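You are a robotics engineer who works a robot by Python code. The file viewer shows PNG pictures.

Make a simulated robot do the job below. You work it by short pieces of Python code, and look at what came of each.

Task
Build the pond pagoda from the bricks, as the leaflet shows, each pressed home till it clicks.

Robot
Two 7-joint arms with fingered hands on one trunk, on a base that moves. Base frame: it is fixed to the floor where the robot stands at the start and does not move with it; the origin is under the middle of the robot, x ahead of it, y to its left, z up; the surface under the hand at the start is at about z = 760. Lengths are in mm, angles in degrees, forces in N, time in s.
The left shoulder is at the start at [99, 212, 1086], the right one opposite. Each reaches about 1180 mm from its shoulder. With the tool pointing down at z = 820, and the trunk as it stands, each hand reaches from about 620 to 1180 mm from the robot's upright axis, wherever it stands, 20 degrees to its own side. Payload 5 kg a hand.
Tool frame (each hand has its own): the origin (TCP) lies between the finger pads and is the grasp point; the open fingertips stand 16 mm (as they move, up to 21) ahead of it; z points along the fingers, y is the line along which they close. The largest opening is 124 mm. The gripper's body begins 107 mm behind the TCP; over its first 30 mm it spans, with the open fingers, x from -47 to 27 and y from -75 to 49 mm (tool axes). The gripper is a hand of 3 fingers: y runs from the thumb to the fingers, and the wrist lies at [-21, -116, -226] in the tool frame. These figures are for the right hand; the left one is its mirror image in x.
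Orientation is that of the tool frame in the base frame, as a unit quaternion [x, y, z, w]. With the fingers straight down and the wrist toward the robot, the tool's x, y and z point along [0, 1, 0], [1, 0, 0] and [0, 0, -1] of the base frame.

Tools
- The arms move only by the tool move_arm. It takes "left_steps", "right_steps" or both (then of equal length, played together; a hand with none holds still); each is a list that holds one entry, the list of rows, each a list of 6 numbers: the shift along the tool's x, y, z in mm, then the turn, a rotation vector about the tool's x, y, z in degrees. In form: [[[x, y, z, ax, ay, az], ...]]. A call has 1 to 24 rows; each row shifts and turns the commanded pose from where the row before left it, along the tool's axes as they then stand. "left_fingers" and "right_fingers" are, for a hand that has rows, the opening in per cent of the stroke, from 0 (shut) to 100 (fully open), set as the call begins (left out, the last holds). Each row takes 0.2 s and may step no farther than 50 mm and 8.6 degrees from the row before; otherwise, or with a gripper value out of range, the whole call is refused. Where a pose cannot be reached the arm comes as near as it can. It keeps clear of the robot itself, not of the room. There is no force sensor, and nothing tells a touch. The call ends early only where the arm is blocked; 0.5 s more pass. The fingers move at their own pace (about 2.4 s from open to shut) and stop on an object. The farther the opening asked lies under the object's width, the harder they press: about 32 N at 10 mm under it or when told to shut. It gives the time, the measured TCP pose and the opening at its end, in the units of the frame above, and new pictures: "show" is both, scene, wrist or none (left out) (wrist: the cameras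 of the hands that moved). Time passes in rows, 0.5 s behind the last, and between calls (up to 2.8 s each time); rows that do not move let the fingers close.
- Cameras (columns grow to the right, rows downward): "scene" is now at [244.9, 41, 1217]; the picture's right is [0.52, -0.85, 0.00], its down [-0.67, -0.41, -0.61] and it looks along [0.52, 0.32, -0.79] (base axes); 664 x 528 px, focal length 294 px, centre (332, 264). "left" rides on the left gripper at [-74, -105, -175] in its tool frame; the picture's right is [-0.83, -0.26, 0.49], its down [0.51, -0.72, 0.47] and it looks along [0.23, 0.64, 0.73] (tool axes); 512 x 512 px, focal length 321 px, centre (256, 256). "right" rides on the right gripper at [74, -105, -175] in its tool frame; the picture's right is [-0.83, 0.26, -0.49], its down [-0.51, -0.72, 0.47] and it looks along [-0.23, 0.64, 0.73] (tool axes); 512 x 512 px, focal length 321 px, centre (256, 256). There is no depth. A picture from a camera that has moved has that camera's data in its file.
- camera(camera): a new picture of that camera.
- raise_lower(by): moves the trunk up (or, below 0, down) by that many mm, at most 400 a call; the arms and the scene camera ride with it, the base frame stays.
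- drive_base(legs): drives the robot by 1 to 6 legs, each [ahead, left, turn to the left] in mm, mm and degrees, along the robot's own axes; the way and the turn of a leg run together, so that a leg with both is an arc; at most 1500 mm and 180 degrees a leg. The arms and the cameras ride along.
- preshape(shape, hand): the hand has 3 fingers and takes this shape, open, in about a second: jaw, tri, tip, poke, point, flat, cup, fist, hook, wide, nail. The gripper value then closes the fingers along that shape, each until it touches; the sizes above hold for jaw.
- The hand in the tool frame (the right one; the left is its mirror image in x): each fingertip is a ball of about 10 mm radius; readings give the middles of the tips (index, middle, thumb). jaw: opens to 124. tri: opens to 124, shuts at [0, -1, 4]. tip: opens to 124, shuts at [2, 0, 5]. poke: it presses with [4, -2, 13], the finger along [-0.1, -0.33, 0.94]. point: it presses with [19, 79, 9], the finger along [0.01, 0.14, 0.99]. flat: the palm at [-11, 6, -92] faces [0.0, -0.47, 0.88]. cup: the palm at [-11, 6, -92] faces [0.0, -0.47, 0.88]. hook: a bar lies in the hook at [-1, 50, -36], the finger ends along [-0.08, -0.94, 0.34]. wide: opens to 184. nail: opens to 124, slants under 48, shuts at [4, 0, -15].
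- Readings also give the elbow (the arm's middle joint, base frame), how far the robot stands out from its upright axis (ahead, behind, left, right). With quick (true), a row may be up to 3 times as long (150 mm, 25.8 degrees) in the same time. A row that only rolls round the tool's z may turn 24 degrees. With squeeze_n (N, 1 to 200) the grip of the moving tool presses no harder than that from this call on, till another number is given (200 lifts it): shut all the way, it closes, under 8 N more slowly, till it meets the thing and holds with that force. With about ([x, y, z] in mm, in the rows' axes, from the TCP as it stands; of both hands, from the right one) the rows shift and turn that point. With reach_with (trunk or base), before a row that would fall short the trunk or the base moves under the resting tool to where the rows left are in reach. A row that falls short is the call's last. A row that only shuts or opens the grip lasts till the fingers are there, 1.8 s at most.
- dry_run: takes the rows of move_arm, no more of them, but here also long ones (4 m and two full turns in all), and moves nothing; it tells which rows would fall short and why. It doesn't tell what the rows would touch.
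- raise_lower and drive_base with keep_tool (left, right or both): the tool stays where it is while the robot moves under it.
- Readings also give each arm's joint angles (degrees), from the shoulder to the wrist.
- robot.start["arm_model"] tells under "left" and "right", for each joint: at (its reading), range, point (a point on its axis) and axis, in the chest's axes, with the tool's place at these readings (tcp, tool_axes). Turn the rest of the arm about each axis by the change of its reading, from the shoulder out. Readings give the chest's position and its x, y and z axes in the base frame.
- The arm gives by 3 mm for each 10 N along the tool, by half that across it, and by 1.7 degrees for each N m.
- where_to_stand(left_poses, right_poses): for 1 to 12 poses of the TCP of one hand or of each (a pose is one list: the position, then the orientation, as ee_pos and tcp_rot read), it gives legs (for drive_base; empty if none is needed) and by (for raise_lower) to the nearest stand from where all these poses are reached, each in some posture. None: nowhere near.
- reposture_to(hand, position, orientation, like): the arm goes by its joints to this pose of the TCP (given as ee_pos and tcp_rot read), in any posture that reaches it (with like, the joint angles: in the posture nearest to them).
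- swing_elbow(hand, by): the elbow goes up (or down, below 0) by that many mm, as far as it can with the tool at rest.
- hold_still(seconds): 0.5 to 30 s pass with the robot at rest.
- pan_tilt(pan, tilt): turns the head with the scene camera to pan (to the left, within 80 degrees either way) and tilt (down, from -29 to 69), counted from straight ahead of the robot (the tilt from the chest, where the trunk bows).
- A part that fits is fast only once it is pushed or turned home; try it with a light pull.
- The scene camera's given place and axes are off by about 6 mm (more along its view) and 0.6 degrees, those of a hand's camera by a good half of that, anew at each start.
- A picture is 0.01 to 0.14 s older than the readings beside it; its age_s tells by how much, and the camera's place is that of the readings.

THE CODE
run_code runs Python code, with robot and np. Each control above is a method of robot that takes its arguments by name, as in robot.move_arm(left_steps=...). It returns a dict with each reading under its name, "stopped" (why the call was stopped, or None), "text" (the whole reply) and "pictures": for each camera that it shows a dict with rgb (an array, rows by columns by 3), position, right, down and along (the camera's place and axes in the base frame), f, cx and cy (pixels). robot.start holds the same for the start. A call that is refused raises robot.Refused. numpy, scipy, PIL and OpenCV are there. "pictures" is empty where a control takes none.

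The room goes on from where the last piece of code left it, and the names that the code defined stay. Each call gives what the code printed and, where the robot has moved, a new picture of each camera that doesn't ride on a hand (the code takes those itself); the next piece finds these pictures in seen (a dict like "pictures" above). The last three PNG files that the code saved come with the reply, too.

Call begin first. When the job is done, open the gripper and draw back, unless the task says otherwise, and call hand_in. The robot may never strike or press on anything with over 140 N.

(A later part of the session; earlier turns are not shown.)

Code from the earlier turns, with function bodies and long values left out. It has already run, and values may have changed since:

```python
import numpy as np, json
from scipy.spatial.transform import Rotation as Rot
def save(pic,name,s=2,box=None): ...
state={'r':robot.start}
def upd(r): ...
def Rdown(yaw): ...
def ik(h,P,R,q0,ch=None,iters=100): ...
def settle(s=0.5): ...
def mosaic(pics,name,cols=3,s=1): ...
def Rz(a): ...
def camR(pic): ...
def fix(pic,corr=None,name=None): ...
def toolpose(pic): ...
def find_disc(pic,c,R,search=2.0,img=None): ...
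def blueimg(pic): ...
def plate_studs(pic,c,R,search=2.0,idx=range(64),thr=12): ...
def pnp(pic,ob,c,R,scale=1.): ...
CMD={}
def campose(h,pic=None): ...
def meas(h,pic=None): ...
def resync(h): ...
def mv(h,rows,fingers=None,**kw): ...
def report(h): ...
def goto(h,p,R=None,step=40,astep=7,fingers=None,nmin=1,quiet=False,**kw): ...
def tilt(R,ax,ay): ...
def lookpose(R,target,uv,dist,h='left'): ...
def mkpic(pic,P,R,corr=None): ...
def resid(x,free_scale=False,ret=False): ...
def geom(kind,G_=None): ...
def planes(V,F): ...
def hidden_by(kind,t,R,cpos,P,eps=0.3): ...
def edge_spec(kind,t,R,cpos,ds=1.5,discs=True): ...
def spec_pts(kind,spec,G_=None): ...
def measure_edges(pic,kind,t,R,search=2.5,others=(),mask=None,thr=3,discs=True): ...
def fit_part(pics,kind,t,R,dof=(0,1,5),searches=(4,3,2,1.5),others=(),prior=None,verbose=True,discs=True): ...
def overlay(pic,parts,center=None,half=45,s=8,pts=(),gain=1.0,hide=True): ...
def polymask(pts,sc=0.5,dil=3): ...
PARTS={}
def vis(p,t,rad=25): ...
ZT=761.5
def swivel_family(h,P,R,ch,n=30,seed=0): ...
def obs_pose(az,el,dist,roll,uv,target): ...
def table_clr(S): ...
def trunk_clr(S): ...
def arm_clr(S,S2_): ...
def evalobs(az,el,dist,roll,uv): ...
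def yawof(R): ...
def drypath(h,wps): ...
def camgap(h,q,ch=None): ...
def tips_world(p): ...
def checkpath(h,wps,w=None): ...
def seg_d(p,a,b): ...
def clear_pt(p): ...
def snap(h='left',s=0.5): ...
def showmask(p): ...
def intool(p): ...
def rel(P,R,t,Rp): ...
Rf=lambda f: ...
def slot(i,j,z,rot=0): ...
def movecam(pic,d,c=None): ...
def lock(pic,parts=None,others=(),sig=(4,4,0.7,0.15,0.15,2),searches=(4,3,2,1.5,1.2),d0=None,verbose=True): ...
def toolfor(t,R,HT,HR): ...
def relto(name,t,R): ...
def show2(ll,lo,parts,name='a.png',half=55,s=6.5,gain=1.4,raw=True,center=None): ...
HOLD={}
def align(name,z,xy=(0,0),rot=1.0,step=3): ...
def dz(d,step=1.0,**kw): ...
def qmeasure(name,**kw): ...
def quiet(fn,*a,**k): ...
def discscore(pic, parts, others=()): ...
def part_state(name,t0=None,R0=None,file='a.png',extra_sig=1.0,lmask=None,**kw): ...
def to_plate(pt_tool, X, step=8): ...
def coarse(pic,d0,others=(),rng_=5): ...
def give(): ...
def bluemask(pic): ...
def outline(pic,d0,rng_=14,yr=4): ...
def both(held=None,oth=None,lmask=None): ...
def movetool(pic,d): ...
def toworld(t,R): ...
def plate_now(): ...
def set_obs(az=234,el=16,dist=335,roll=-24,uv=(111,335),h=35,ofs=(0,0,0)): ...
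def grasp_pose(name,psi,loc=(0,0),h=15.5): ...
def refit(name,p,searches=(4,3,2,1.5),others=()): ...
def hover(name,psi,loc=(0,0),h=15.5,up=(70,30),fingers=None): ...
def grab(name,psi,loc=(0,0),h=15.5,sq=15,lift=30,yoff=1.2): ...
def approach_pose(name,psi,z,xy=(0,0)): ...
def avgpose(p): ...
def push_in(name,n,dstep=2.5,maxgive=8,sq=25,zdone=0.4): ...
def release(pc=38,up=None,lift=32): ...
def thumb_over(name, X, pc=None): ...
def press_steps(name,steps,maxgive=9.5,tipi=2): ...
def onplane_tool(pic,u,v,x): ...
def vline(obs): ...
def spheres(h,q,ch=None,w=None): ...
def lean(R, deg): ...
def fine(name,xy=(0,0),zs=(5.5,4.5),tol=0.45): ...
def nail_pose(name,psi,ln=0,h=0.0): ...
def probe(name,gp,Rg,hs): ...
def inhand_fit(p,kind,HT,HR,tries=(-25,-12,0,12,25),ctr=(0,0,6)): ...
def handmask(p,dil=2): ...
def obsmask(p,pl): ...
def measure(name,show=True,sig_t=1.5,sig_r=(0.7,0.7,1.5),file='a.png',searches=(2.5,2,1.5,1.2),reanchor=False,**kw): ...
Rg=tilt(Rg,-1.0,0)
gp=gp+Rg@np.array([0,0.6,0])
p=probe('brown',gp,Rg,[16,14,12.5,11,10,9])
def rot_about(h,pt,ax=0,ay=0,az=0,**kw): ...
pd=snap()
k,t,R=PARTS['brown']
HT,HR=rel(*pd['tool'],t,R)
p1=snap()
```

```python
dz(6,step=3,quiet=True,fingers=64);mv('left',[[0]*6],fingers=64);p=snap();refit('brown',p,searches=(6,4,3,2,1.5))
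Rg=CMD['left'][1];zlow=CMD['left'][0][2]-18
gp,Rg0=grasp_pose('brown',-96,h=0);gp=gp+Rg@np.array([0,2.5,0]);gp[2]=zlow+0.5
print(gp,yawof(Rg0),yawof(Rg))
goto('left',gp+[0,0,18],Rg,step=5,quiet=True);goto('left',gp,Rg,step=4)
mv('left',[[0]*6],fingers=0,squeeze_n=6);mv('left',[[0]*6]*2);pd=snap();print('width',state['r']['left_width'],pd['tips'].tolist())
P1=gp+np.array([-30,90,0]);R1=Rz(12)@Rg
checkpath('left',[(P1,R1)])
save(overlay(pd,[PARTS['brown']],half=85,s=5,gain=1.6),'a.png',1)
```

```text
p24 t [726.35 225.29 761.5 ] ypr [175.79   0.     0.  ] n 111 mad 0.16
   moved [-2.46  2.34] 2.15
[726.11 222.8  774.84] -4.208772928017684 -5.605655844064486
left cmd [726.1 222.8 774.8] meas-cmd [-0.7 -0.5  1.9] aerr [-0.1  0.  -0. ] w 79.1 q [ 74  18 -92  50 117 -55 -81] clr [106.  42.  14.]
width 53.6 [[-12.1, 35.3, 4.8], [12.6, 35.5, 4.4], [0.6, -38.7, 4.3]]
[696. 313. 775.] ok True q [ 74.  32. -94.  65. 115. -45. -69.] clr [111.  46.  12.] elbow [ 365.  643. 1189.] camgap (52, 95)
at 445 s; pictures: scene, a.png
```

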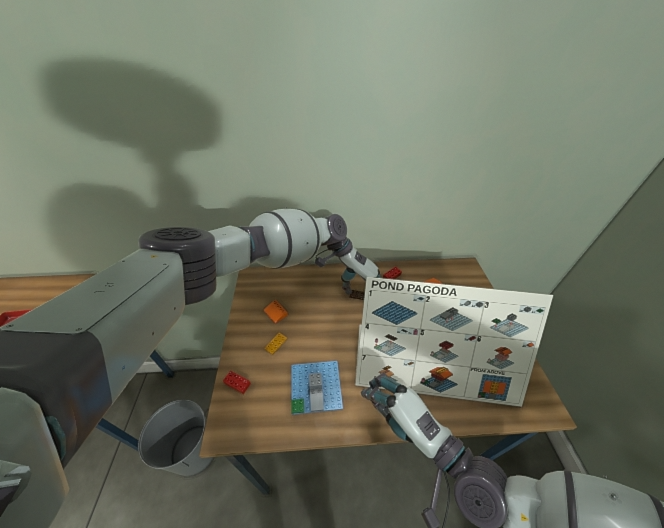

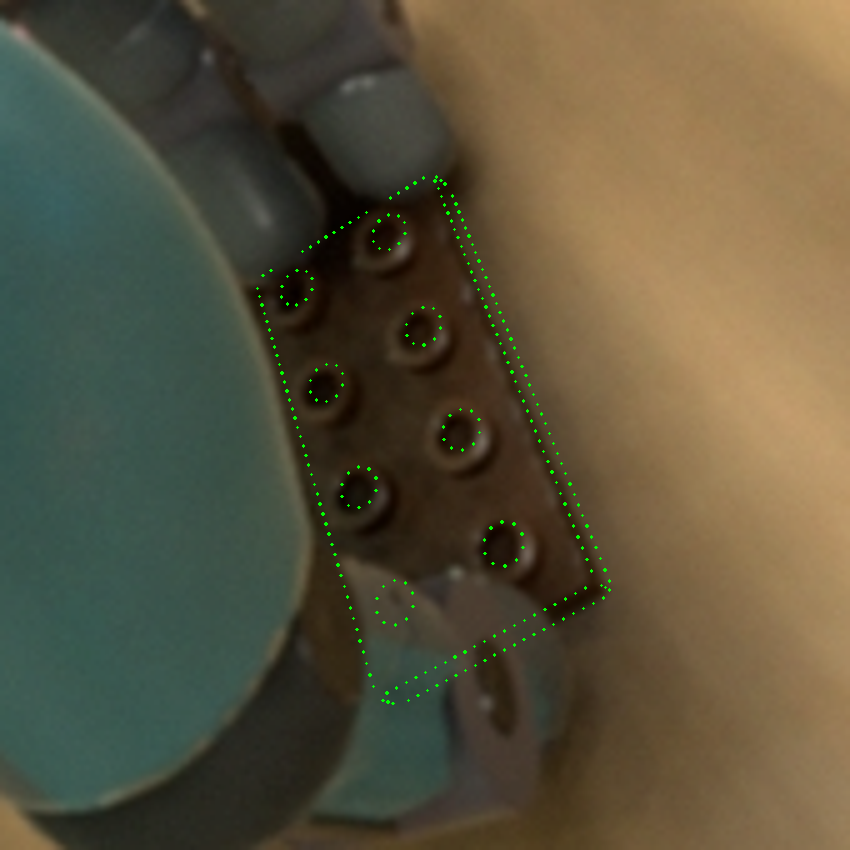

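```python
k,t,R=PARTS['brown'];P0,R0=CMD['left']
goto('left',P1+[0,0,-0.3],R1,step=5,astep=1);p=snap();print(state['r']['left_width'],p['tips'].tolist())
mv('left',[[0]*6],fingers=62);dz(25,step=6,quiet=True)
PARTS['brown']=(k,t+np.r_[(P1-P0)[:2],0],Rz(12)@R)
p=snap();refit('brown',p,searches=(6,4,3,2,1.5))
save(overlay(p,[PARTS['brown']],half=85,s=5,gain=1.6),'a.png',1)
```

```text
left cmd [696.1 312.8 774.5] meas-cmd [ 0.3 -2.3  3.8] aerr [ 0.  -0.1  0. ] w 52.4 q [ 75  32 -96  66 116 -44 -69] clr [146.  75.  15.]
52.2 [[-12.8, 33.5, 3.7], [12.2, 34.8, 4.1], [-0.1, -37.6, 3.1]]
p24 t [698.7  314.05 761.5 ] ypr [-172.24    0.      0.  ] n 231 mad 0.15
   moved [ 2.35 -1.24] -0.03
at 453 s; pictures: scene, a.png
```

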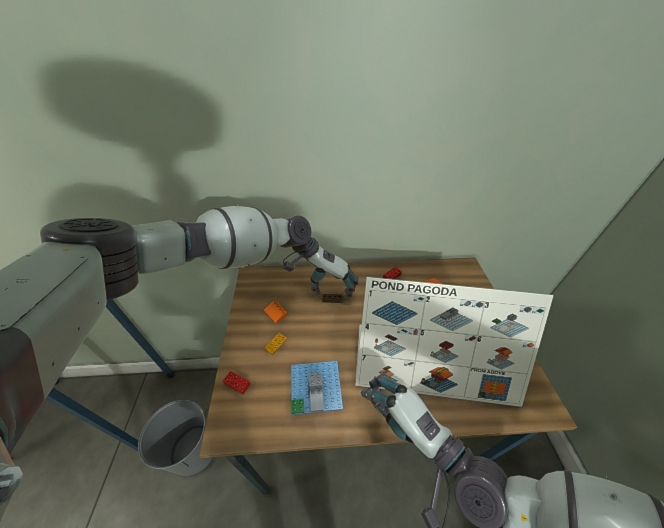

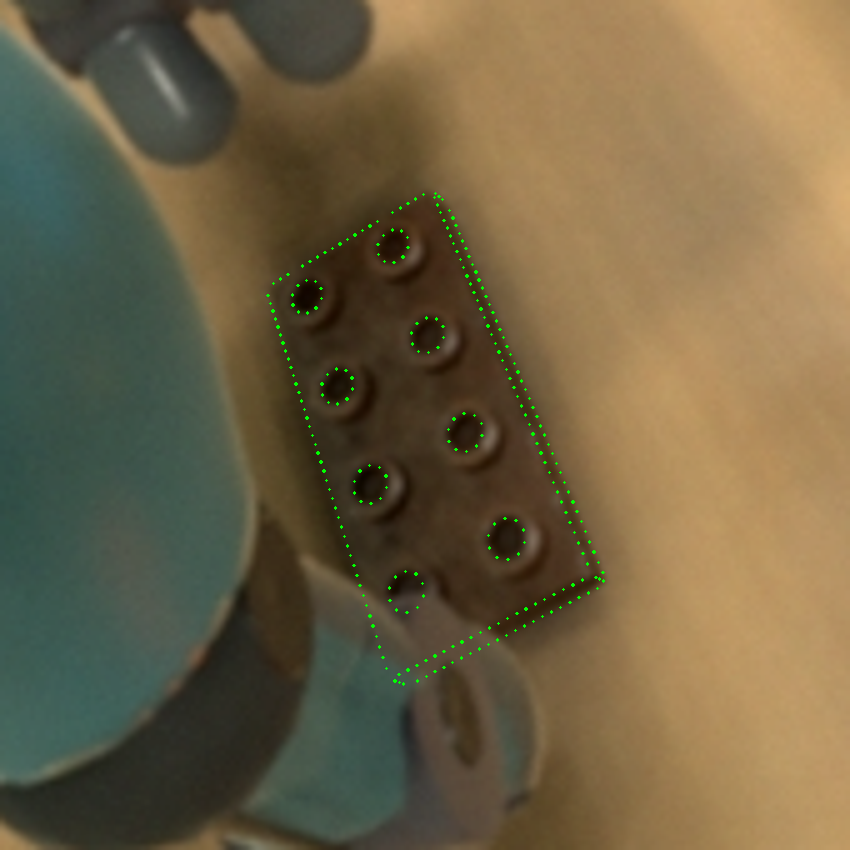

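```python
gp,Rg=nail_pose('brown',8,0,0)
W=[(CMD['left'][0]+[-20,20,50],CMD['left'][1]),(gp+[-30,30,90],Rdown(-40)),(gp+[-10,10,70],Rg),(gp,Rg)]
checkpath('left',W,w=80)
for P,R in W[:3]: goto('left',P,R,step=25,astep=7)
upd(robot.preshape(shape='nail',hand='left'));mv('left',[[0]*6],fingers=35)
goto('left',gp+[0,0,40],Rg,step=10);p=snap();refit('brown',p);print(state['r']['left_width'],p['tips'].tolist())
gp,Rg=nail_pose('brown',8,0,0);goto('left',gp+[0,0,14],Rg,step=8);p2=snap();refit('brown',p2)
mosaic([overlay(q,[PARTS['brown']],half=75,s=4.5,gain=1.6,pts=tips_world(q)) for q in (p,p2)],'a.png',2)
```

```text
[676. 333. 850.] ok True q [ 80.  39. -97.  77. 114. -45. -62.] clr [136.  76.  43.] elbow [ 353.  694. 1240.] camgap (35, 102)
[669. 347. 849.] ok True q [  88.   44. -111.   94.   60.  -27.   28.] clr [122. 101.  86.] elbow [ 338.  730. 1288.] camgap (0, 999)
[689. 327. 829.] ok True q [ 74.  38. -95.  95.  29. -64.  85.] clr [16. 75. 66.] elbow [ 345.  684. 1203.] camgap (0, 999)
[699. 317. 759.] ok True q [ 70.  33. -97.  86.  25. -58.  86.] clr [19. 67. -4.] elbow [ 349.  652. 1168.] camgap (0, 999)
left cmd [676.1 332.8 849.5] meas-cmd [ 1.5 -1.   2.1] aerr [ 0.1 -0.1  0. ] w 77.9 q [ 80  39 -97  78 114 -45 -62] clr [133.  90.  89.]
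left cmd [668.8 347.4 848.8] meas-cmd [-0.7 -1.   2.2] aerr [ 0.2 -0.2 -0.1] w 77.9 q [  87   45 -109   94   60  -28   27] clr [121. 112.  89.]
left cmd [688.8 327.4 828.8] meas-cmd [-0.7  0.2  1.7] aerr [ 0.1  0.2 -0.1] w 77.9 q [ 74  38 -95  95  29 -64  84] clr [14. 77. 66.]
left cmd [698.8 317.4 798.8] meas-cmd [-1.2 -1.1  0.2] aerr [ 0.4  0.3 -0.2] w 43.9 q [ 72  35 -95  91  28 -62  84] clr [30. 78. 37.]
p24 t [698.09 313.38 761.5 ] ypr [-172.08    0.      0.  ] n 195 mad 0.18
   moved [-0.61 -0.68] 0.16
43.9 [[-2.9, 32.7, -15.4], [13.5, -4.2, -56.3], [-2.2, -31.7, -17.2]]
left cmd [698.2 316.7 772.8] meas-cmd [-0.8 -1.5  1.6] aerr [ 0.4  0.3 -0.4] w 43.9 q [ 71  34 -95  88  26 -60  85] clr [41. 79. 11.]
p24 t [698.13 313.59 761.5 ] ypr [-171.83    0.      0.  ] n 171 mad 0.2
   moved [0.04 0.21] 0.24
at 466 s; pictures: scene, a.png
```

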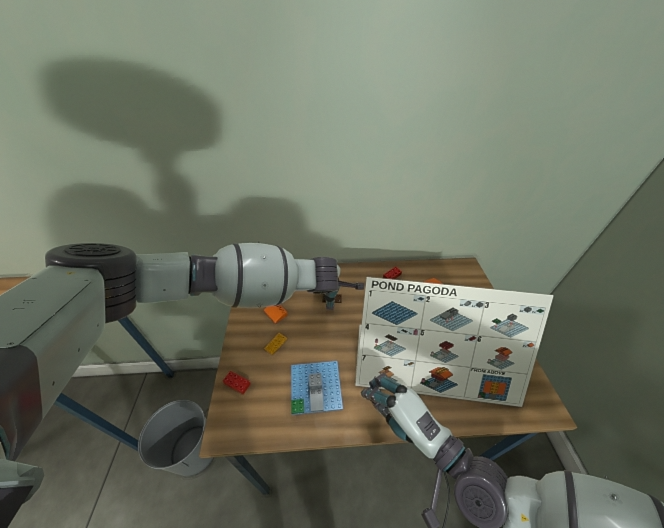

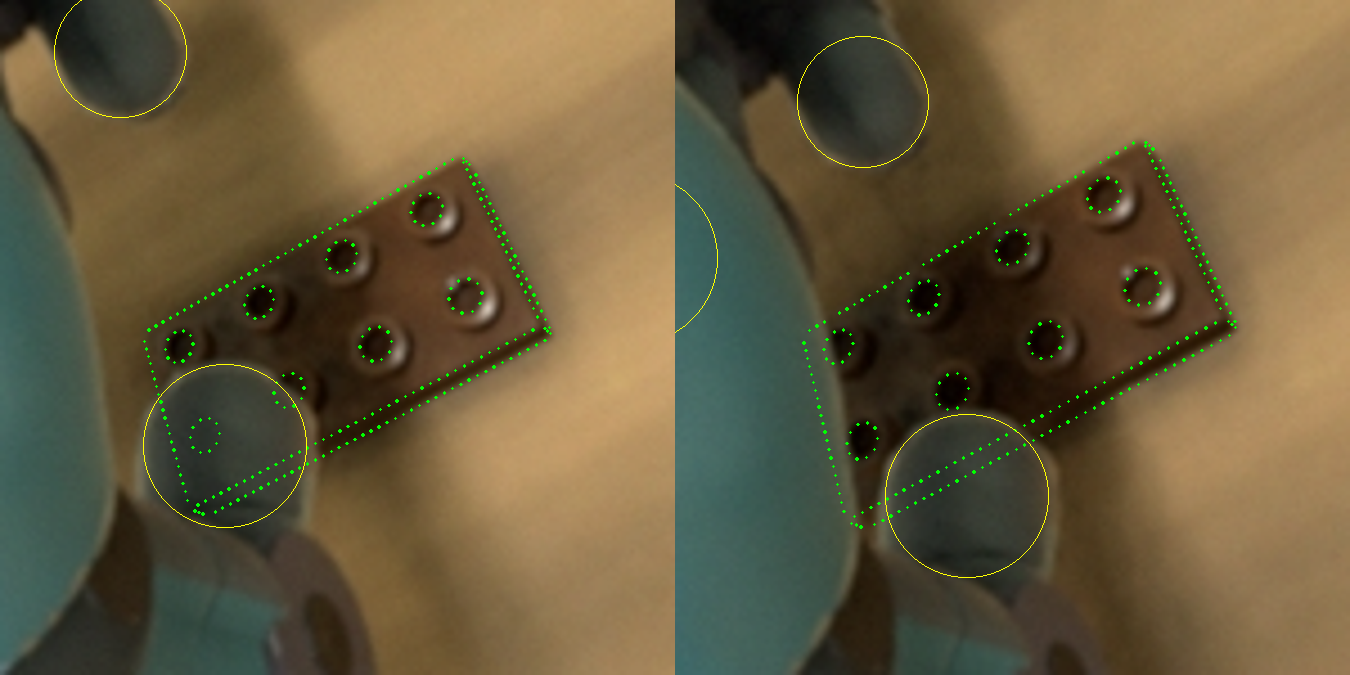

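```python
gp,Rg=nail_pose('brown',8,0,0)
p=probe('brown',gp,Rg,[5,0,-2.5,-4,-5.3,-6.3])
save(overlay(p,[PARTS['brown']],half=75,s=5,gain=1.6,pts=tips_world(p)),'a.png',1)
```

```text
5 ee [-0.8 -0.9  1.5] cam [-2.1 -0.1  1.1] apparent shift [0.4  0.22 0.  ] [[-2.9, 32.7, -15.4], [-2.2, -31.7, -17.2]]
0 ee [-1.4 -0.1 -0.3] cam [-1.1  0.6 -0.4] apparent shift [0.4  0.26 0.  ] [[-2.9, 32.7, -15.4], [-2.2, -31.7, -17.2]]
-2.5 ee [-0.8 -1.1  1. ] cam [-1.2 -0.4  0.8] apparent shift [ 0.26 -0.15  0.  ] [[-2.9, 32.7, -15.4], [-2.2, -31.7, -17.2]]
-4 ee [ 1.2 -0.4  2.2] cam [-1.1 -0.6  2.3] apparent shift [0.43 0.12 0.  ] [[-2.9, 32.7, -15.4], [-2.2, -31.7, -17.2]]
-5.3 ee [-1.4 -0.8  0.8] cam [-2.  -0.2  1.2] apparent shift [0.19 0.17 0.  ] [[-3.0, 31.7, -15.8], [-2.2, -31.7, -17.2]]
-6.3 ee [-1.  -0.8  2. ] cam [-1.7 -0.2  2.4] apparent shift [-0.08 -0.83  0.  ] [[-3.0, 31.7, -15.8], [-2.2, -31.7, -17.2]]
at 474 s; pictures: scene, a.png
```

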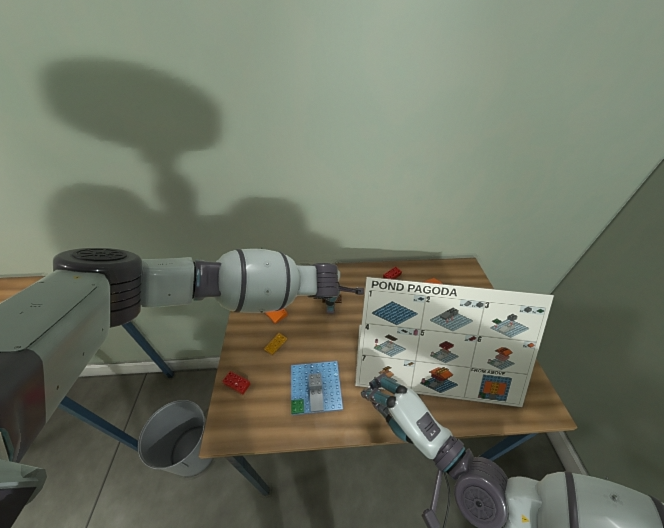

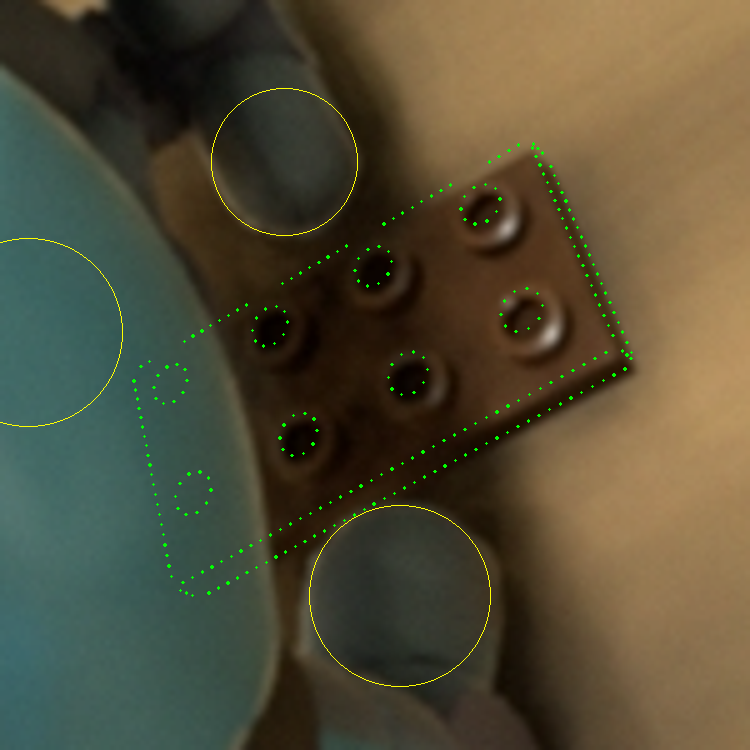

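```python
goto('left',gp+[0,0,-7.2],Rg,step=1.5,quiet=True)
mv('left',[[0]*6],fingers=0,squeeze_n=8);mv('left',[[0]*6]*2);state['loaded']=True;pd=snap();state['loaded']=False;print('width',state['r']['left_width'],pd['tips'].tolist())
refit('brown',pd,searches=(3,2,1.5));k,t,R=PARTS['brown'];HT,HR=rel(*pd['tool'],t,R);print('in hand',HT)
dz(24,step=6,quiet=True);p1=snap();print('width',state['r']['left_width'],p1['tips'].tolist())
HOLD.update(t=HT,R=HR,kind=k)
mosaic([overlay(intool(p),[(k,HT,HR)],half=75,s=5,gain=1.6) for p in (pd,p1)],'a.png',2)
```

```text
width 26.6 [[-4.1, 22.1, -15.3], [13.2, -4.4, -64.1], [-3.1, -24.1, -16.6]]
p24 t [699.17 313.93 761.5 ] ypr [-172.95    0.      0.  ] n 81 mad 0.08
   moved [1.03 0.34] -1.12
in hand [-2.54  1.95 -6.33]
width 24.2 [[-5.4, 21.3, -14.1], [13.5, -2.9, -70.6], [-3.7, -24.2, -16.3]]
at 478 s; pictures: scene, a.png
```

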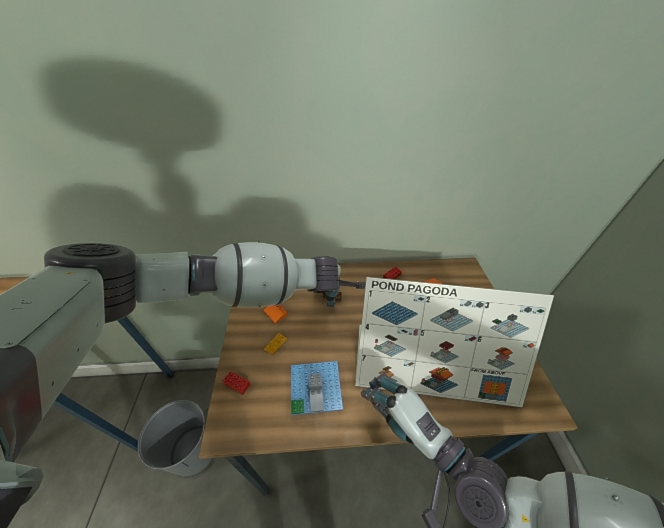

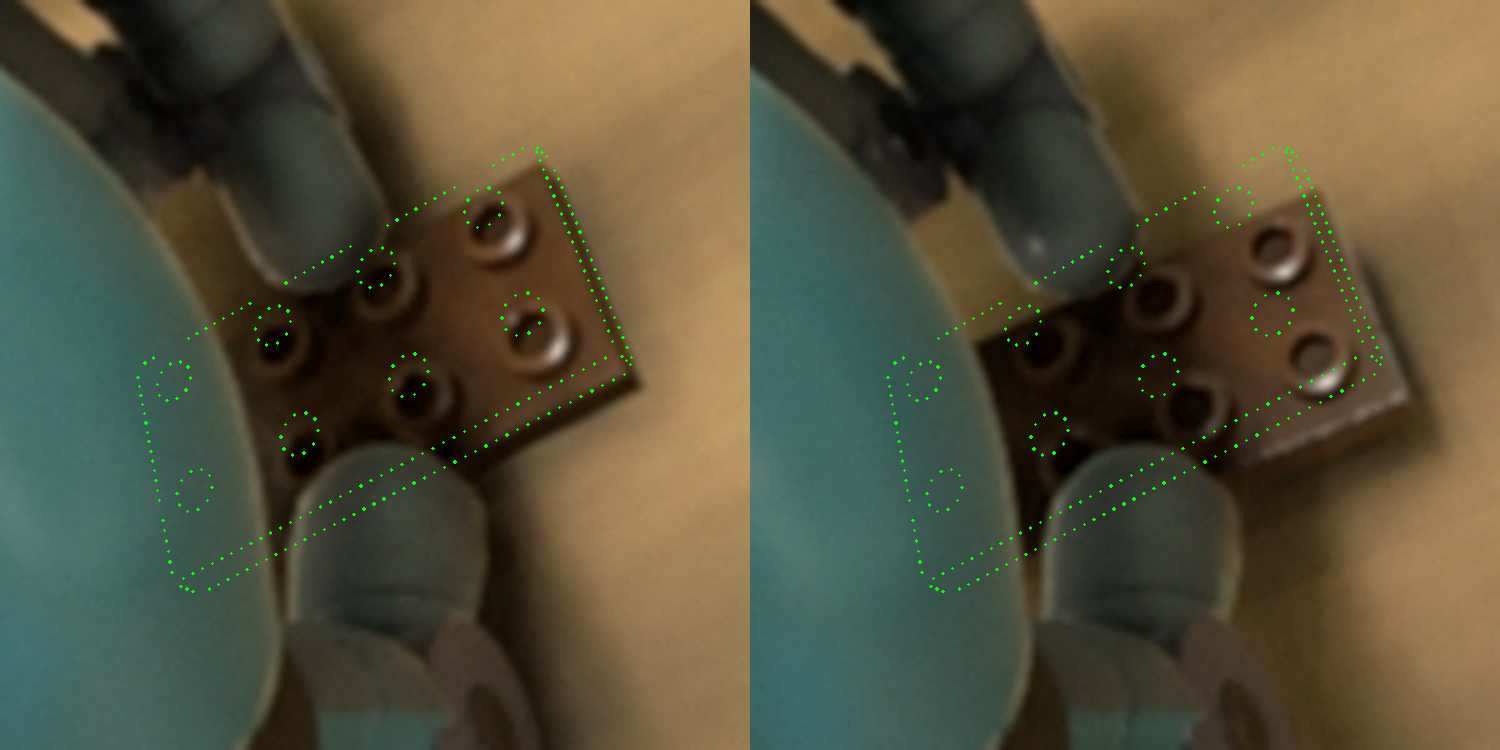

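```python
HT1,HR1=inhand_fit(p1,'p24',HT+[0,-2,0],HR,tries=(-30,-22,-15,-8,0,8,15,22,30))
def hrep(HT1,HR1,p):
    P,R=p['tool'];V=geom(HOLD['kind'])[0];Wv=P+(HT1+V@HR1.T)@R.T
    print('t',HT1,'rot vs start',np.degrees(Rot.from_matrix(HR1@HR.T).as_rotvec()),'lowest corner',round(Wv[:,2].min()-ZT,1))
hrep(HT1,HR1,p1)
p2=snap(s=1.5);HT2,HR2=inhand_fit(p2,'p24',HT1,HR1,tries=(-8,0,8));hrep(HT2,HR2,p2);print(state['r']['left_width'])
mosaic([overlay(intool(p),[('p24',a,b)],half=75,s=5,gain=1.8) for p,a,b in ((p1,HT1,HR1),(p2,HT2,HR2))],'a.png',2)
```

```text
t [-2.58 -2.28 -4.91] rot vs start [-0.58 10.32 -0.54] lowest corner 14.0
t [-2.66 -2.48 -4.96] rot vs start [-0.44  9.93 -0.72] lowest corner 14.2
24.2
at 480 s; pictures: scene, a.png
```

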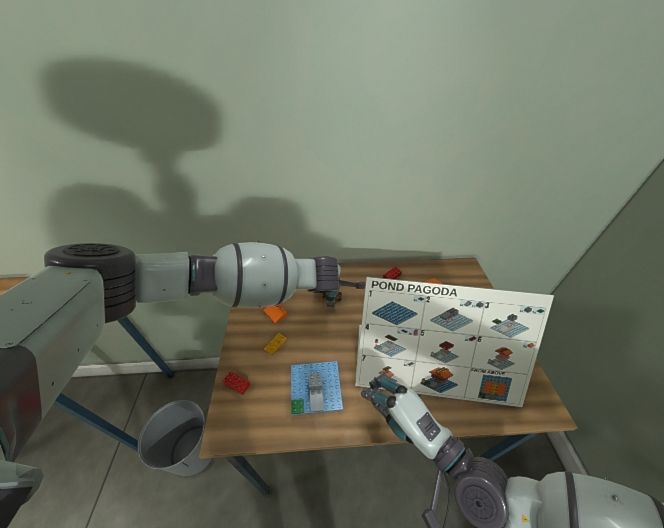

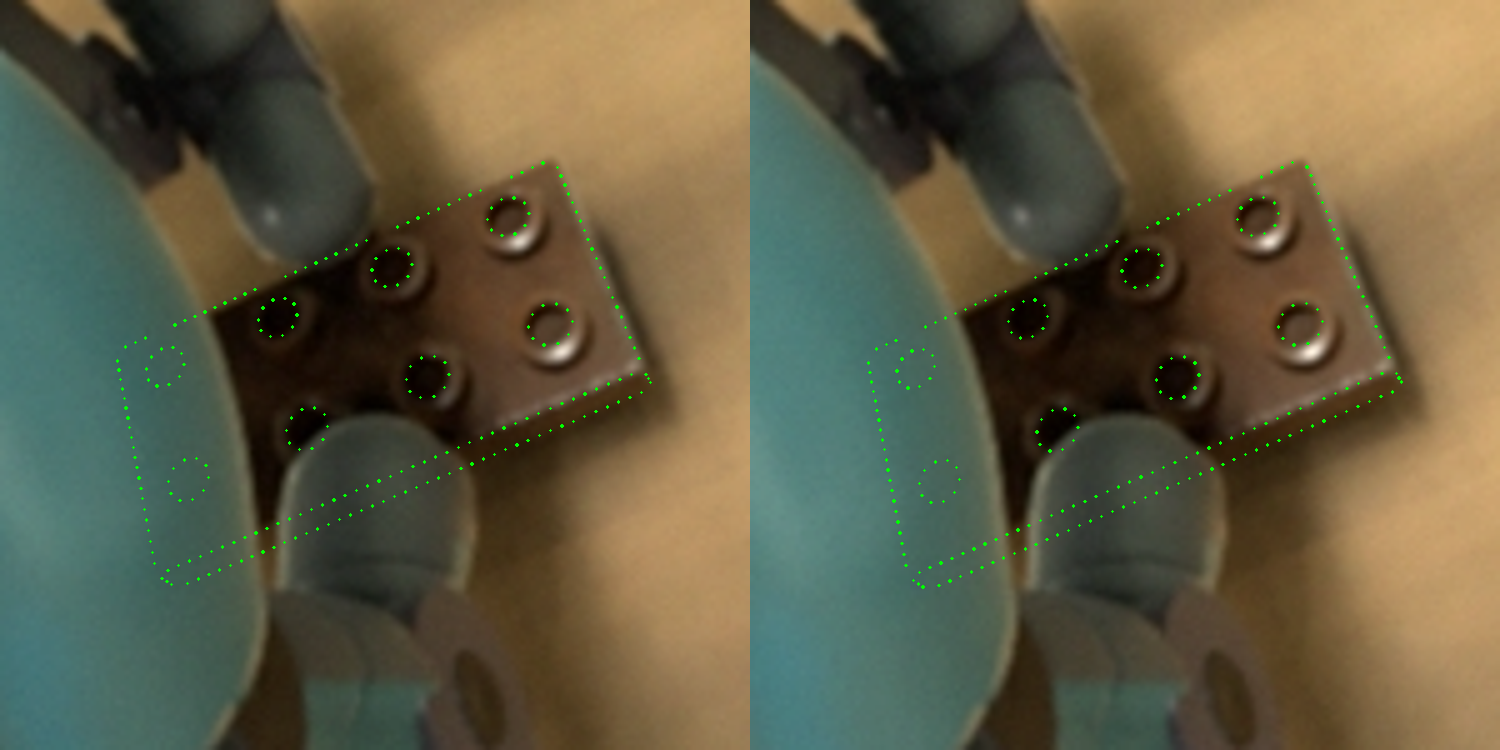

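```python
HOLD.update(t=HT2,R=HR2,kind='p24')
P,Rt=approach_pose('brown',12.5,20);HOLD['Ra']=None
print(P,Rt)
W=[(CMD['left'][0]+[-5,45,15],CMD['left'][1]),((600,385,850),Rt),(P+[40,40,20],Rt),(P,Rt),(P+[0,0,-20],Rt)]
checkpath('left',W)
def armgap(Pl,Rl,Pr=None,Rr=None):
    ql,_=ik('left',Pl,Rl,np.array(state['r']['left_joint angles']));qr=np.array(state['r']['right_joint angles'])
    if Pr is not None: qr,_=ik('right',Pr,Rr,qr)
    A=spheres('left',ql);B=spheres('right',qr)
    d=[(np.linalg.norm(a-b)-ra-rb,a,b) for a,ra in A for b,rb in B];m=min(d,key=lambda x:x[0]);return round(m[0]),m[1].round(),m[2].round()
print(armgap(P+[0,0,-20],Rt))
for kw in [dict(az=234,el=16,dist=345,roll=-24,uv=(108,330),h=35),dict(az=234,el=12,dist=345,roll=-24,uv=(108,330),h=42),dict(az=225,el=10,dist=330,roll=-24,uv=(108,330),h=42)]:
    Pr,Rr=obs_pose(kw['az'],kw['el'],kw['dist'],kw['roll'],kw['uv'],plate_now()+[0,0,kw['h']]);checkpath('right',[(Pr,Rr)]);print(armgap(P+[0,0,-20],Rt,Pr,Rr))
```

```text
[402.68 311.22 820.95] [[-0.25  0.97  0.04]
 [ 0.95  0.26 -0.16]
 [-0.17 -0.01 -0.99]]
[693. 362. 791.] ok True q [ 72.  39. -95.  92.  27. -59.  84.] clr [43. 79. 15.] elbow [ 330.  694. 1186.] camgap (0, 999)
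[600. 385. 850.] ok True q [ 69.  52. -91. 112.  24. -63.  97.] clr [51. 90. 35.] elbow [ 260.  775. 1207.] camgap (0, 999)
[443. 351. 841.] ok True q [ 61.  55. -95. 130.  10. -75. 108.] clr [ 98. 187.  75.] elbow [ 216.  793. 1181.] camgap (0, 999)
[403. 311. 821.] ok True q [ 57.  51. -97. 131.   5. -81. 111.] clr [ 98. 334.  55.] elbow [ 226.  766. 1145.] camgap (0, 999)
[403. 311. 801.] ok True q [ 56.  50. -98. 129.   3. -79. 112.] clr [ 96. 375.  35.] elbow [ 224.  763. 1138.] camgap (0, 999)
(60, array([313., 243., 987.]), array([355., 173., 922.]))
[391. 153. 873.] ok True q [  37.   61.  -87.  117. -111.  -36.  154.] clr [ 68. 467.  74.] elbow [ 104. -404. 1137.] camgap (0, 999)
(80, array([313., 243., 987.]), array([380., 151., 935.]))
[388. 149. 871.] ok True q [  36.   60.  -88.  115. -116.  -41.  158.] clr [ 71. 473.  62.] elbow [ 105. -401. 1132.] camgap (0, 999)
(85, array([313., 243., 987.]), array([374., 143., 932.]))
[372. 162. 864.] ok True q [  28.   57.  -85.  116. -107.  -47.  144.] clr [ 81. 487.  46.] elbow [  80. -385. 1097.] camgap (0, 999)
(70, array([313., 243., 987.]), array([356., 157., 924.]))
at 480 s; pictures: none, as the robot has not moved
```

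```python
set_obs(az=234,el=13,dist=345,roll=-24,uv=(108,330),h=42)
goto('left',*W[0],step=10);goto('left',*W[1],step=15,astep=2);goto('left',*W[2],step=15,astep=2)
p=snap();HT3,HR3=inhand_fit(p,'p24',HOLD['t'],HOLD['R'],tries=(-8,0,8));print(HT3,np.degrees(Rot.from_matrix(HR3@HOLD['R'].T).as_rotvec()),state['r']['left_width'])
HOLD.update(t=HT3,R=HR3)
P,Rt=approach_pose('brown',12.5,18);HOLD['Ra']=None
goto('left',P,Rt,step=8,astep=2)
t1,R1=qmeasure('brown',sig_t=2,sig_r=(3,3,3),searches=(3.5,2.5,2,1.5,1.2),reanchor=True,half=65,s=5.5)
```

```text
[389. 150. 873.] ok True q [  36.   61.  -88.  116. -114.  -40.  157.] clr [ 71. 472.  69.] elbow [ 105. -402. 1135.] camgap (0, 999)
right cmd [388.6 150.2 873.5] meas-cmd [-0.8 -0.4 -0.1] aerr [-0.1  0.2  0.3] w 0.0 q [  36   61  -88  116 -114  -39  157] clr [ 70. 470.  71.]
left cmd [693.3 361.9 790.6] meas-cmd [-0.5 -0.3  1.5] aerr [ 0.4  0.1 -0.3] w 24.2 q [ 71  39 -95  92  27 -59  84] clr [56. 80. 28.]
left cmd [600. 385. 850.] meas-cmd [-1.   0.   0.3] aerr [ 0.2  0.  -0.3] w 23.6 q [ 68  52 -91 112  23 -62  96] clr [ 93. 167.  84.]
left cmd [442.7 351.2 841. ] meas-cmd [-0.6 -0.2  0.8] aerr [ 0.2 -0.1 -0.3] w 23.1 q [ 61  55 -96 130  10 -75 108] clr [134. 329.  75.]
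[-2.79 -2.15 -2.65] [-1.67  0.59 -0.54] 23.1
left cmd [402.2 311.6 821.1] meas-cmd [-0.4  1.1  0.4] aerr [ 0.5 -0.1  0.1] w 23.2 q [ 58  51 -98 131   7 -79 111] clr [ 98. 375.  55.]
  pred [-0.14 -0.18 18.88] [0.08 0.32 0.05]  FIT [-0.91 -0.15 18.89] [ 0.66  1.27 -2.36] w 23.2 | plate [-9.29 -1.37 -2.05]
at 490 s; pictures: scene, a.png
```

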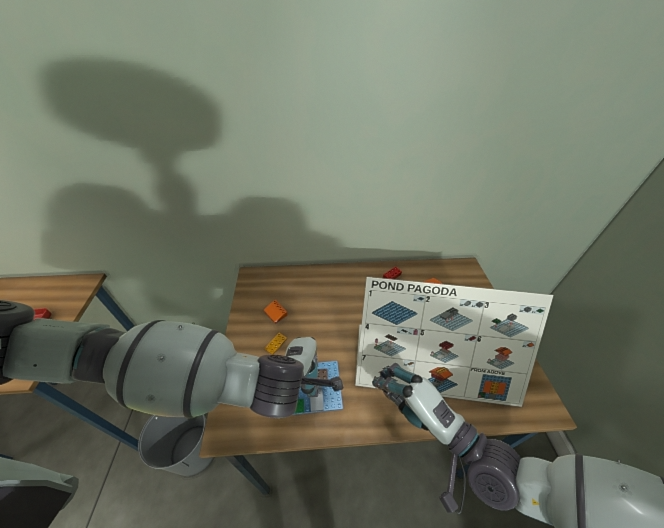

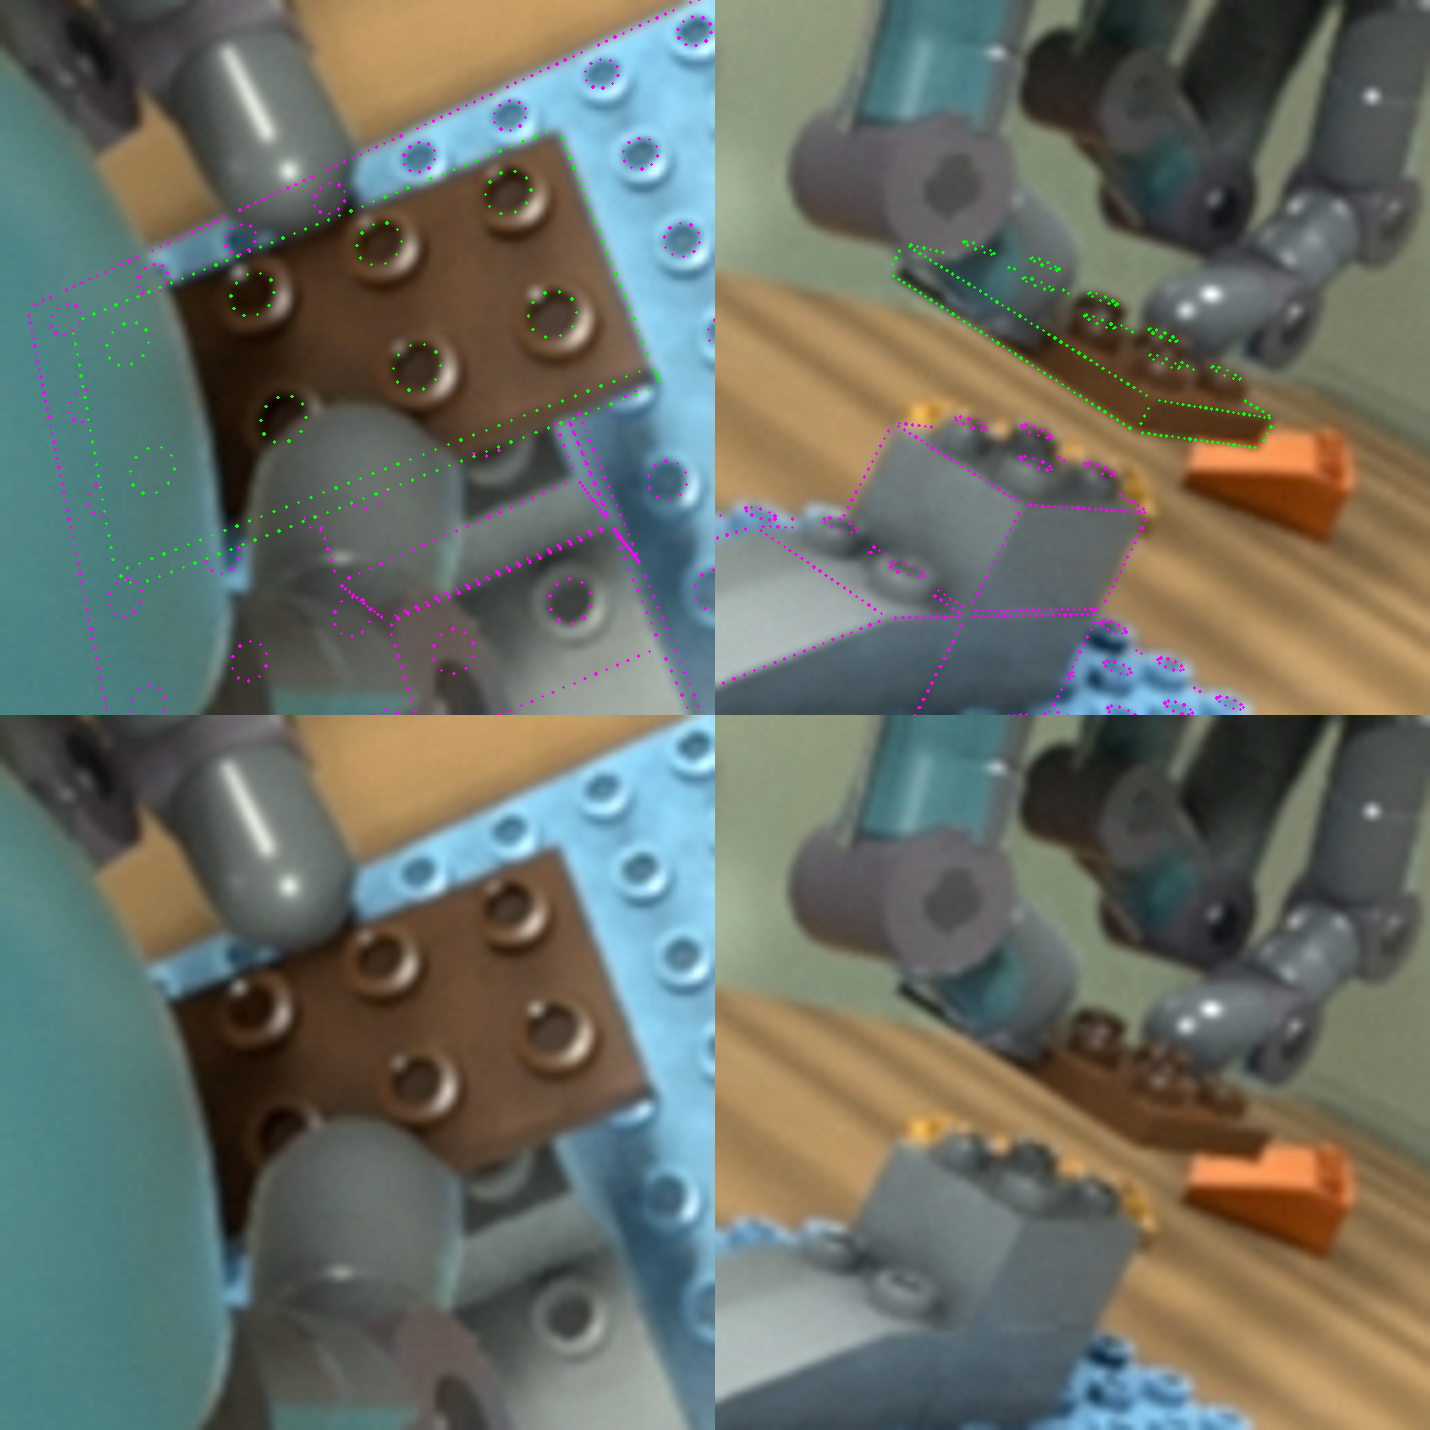

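```python
align('brown',7,rot=1.0,step=4);t1,R1=qmeasure('brown',sig_t=1.5,sig_r=(1.5,1.5,2),reanchor=True,show=False)
align('brown',4.6,rot=0.8);t1,R1=qmeasure('brown',sig_t=1.5,sig_r=(1.5,1.5,2),reanchor=True,half=65,s=5.5)
```

```text
left cmd [402.5 310.6 809.2] meas-cmd [-0.5  0.5  0.3] aerr [ 0.4  0.3 -0.1] w 23.2 q [ 56  51 -97 129   7 -78 113] clr [100. 375.  41.]
  pred [-0.55 -0.29  6.59] [-0.28 -0.04 -0.21]  FIT [-0.6  -0.37  6.72] [-0.19  0.19 -0.55] w 23.2 | plate [-9.11 -1.2  -2.07]
left cmd [403.  310.1 807.1] meas-cmd [-0.9  1.2  1.3] aerr [ 0.4 -0.1 -0.1] w 23.2 q [ 56  51 -97 129   6 -79 114] clr [100. 375.  40.]
  pred [ 0.28 -0.12  4.82] [ 0.19  0.08 -0.03]  FIT [0.87 0.27 4.86] [0.07 0.08 2.29] w 23.2 | plate [-9.23 -1.15 -2.  ]
at 493 s; pictures: scene, a.png
```

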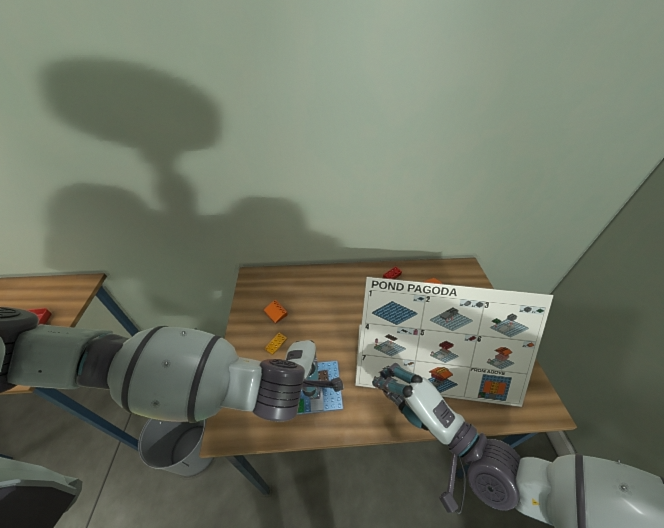

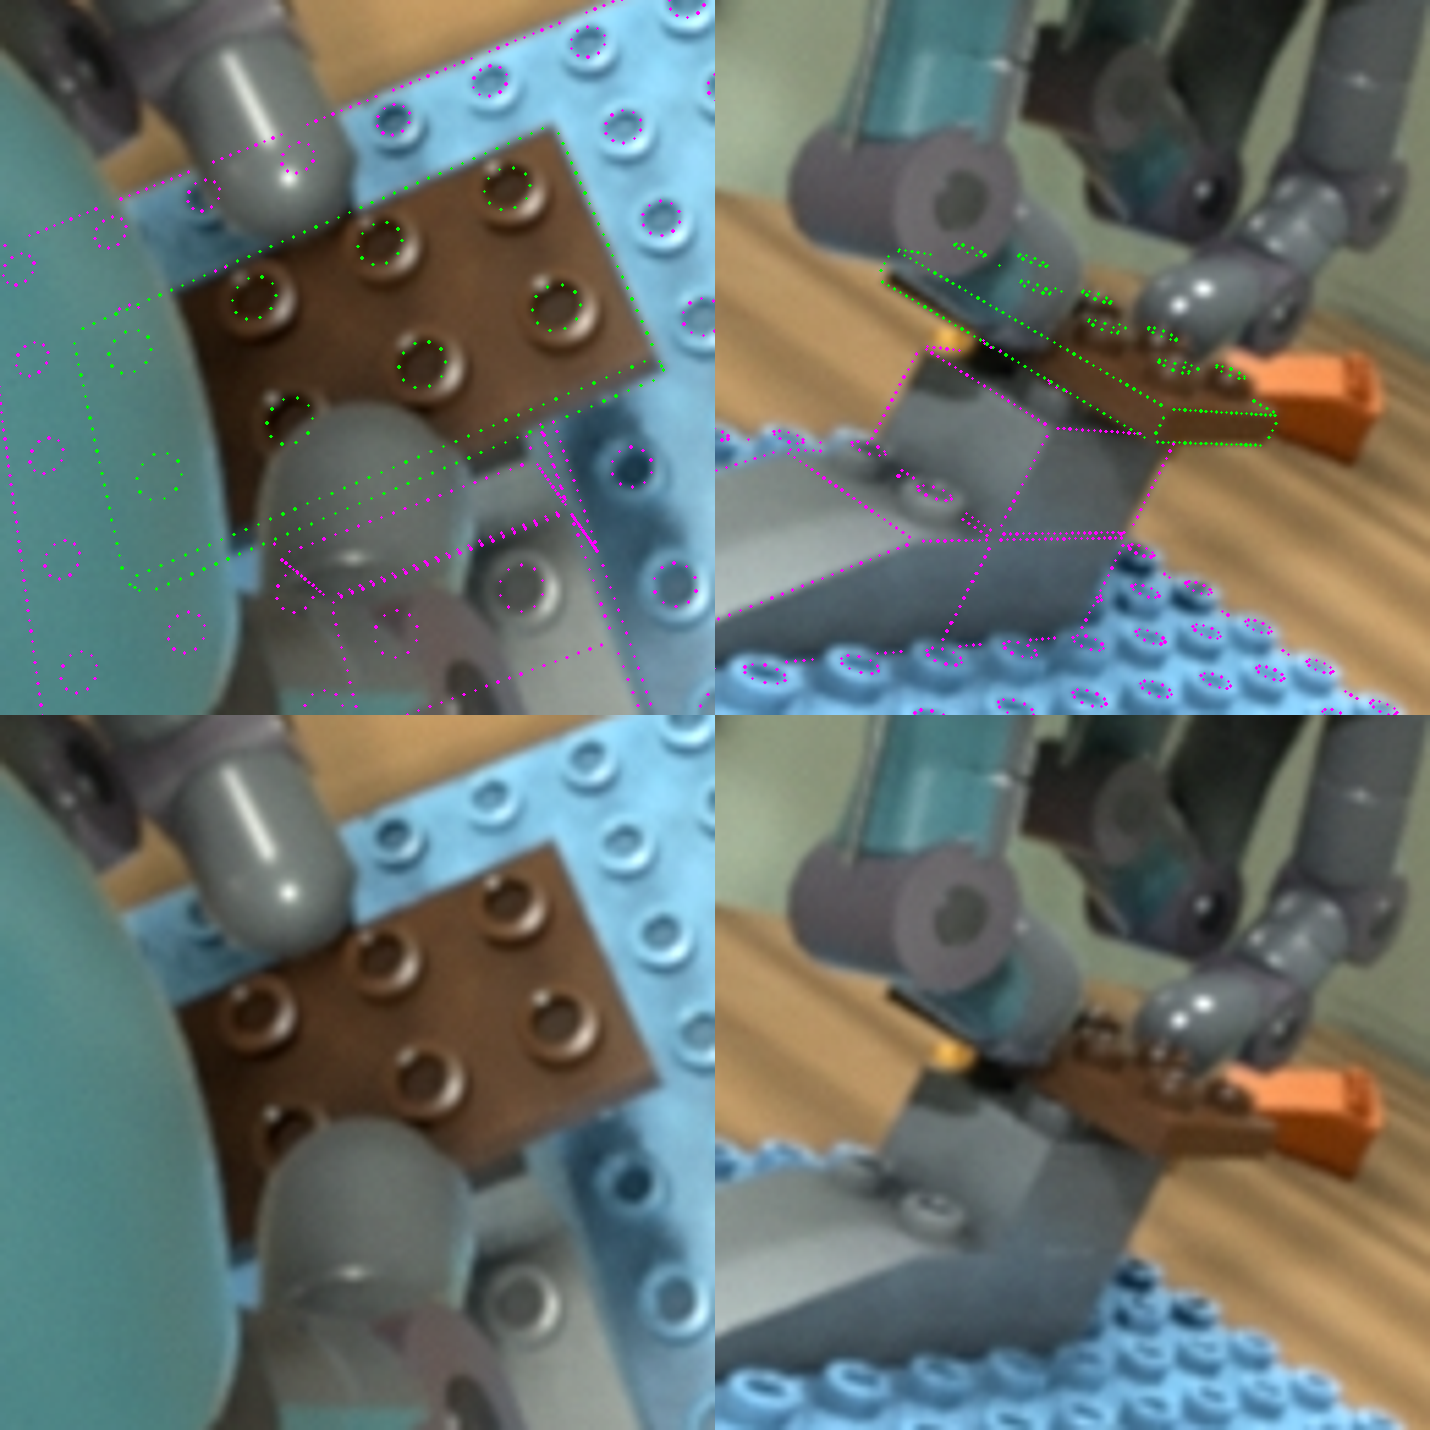

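```python
for it in range(3):
    align('brown',4.3,rot=0.8);t1,R1=qmeasure('brown',sig_t=1.5,sig_r=(1.5,1.5,2),reanchor=True,half=65,s=5.5)
    e,a=relto('brown',t1,R1)
    if np.abs(e[:2]).max()<0.45 and abs(a[2])<1: break
```

```text
left cmd [402.6 310.9 806.5] meas-cmd [-0.5  0.8  1.8] aerr [ 0.2 -0.2 -0.1] w 23.6 q [ 56  51 -97 129   6 -77 112] clr [ 99. 375.  39.]
  pred [0.39 0.11 4.59] [ 0.03 -0.19  0.49]  FIT [0.47 0.09 4.56] [-0.15 -0.37  0.82] w 23.6 | plate [-9.3  -1.25 -1.99]
left cmd [402.4 311.3 806.2] meas-cmd [-0.6  0.7  0.2] aerr [ 0.2 -0.1 -0.2] w 23.4 q [ 56  51 -97 129   6 -76 112] clr [ 98. 375.  39.]
  pred [-0.26 -0.25  3.95] [-0.08 -0.08  0.19]  FIT [-0.22 -0.25  3.99] [-0.3   0.05  0.03] w 23.4 | plate [-9.85 -0.76 -1.81]
at 495 s; pictures: scene, a.png
```

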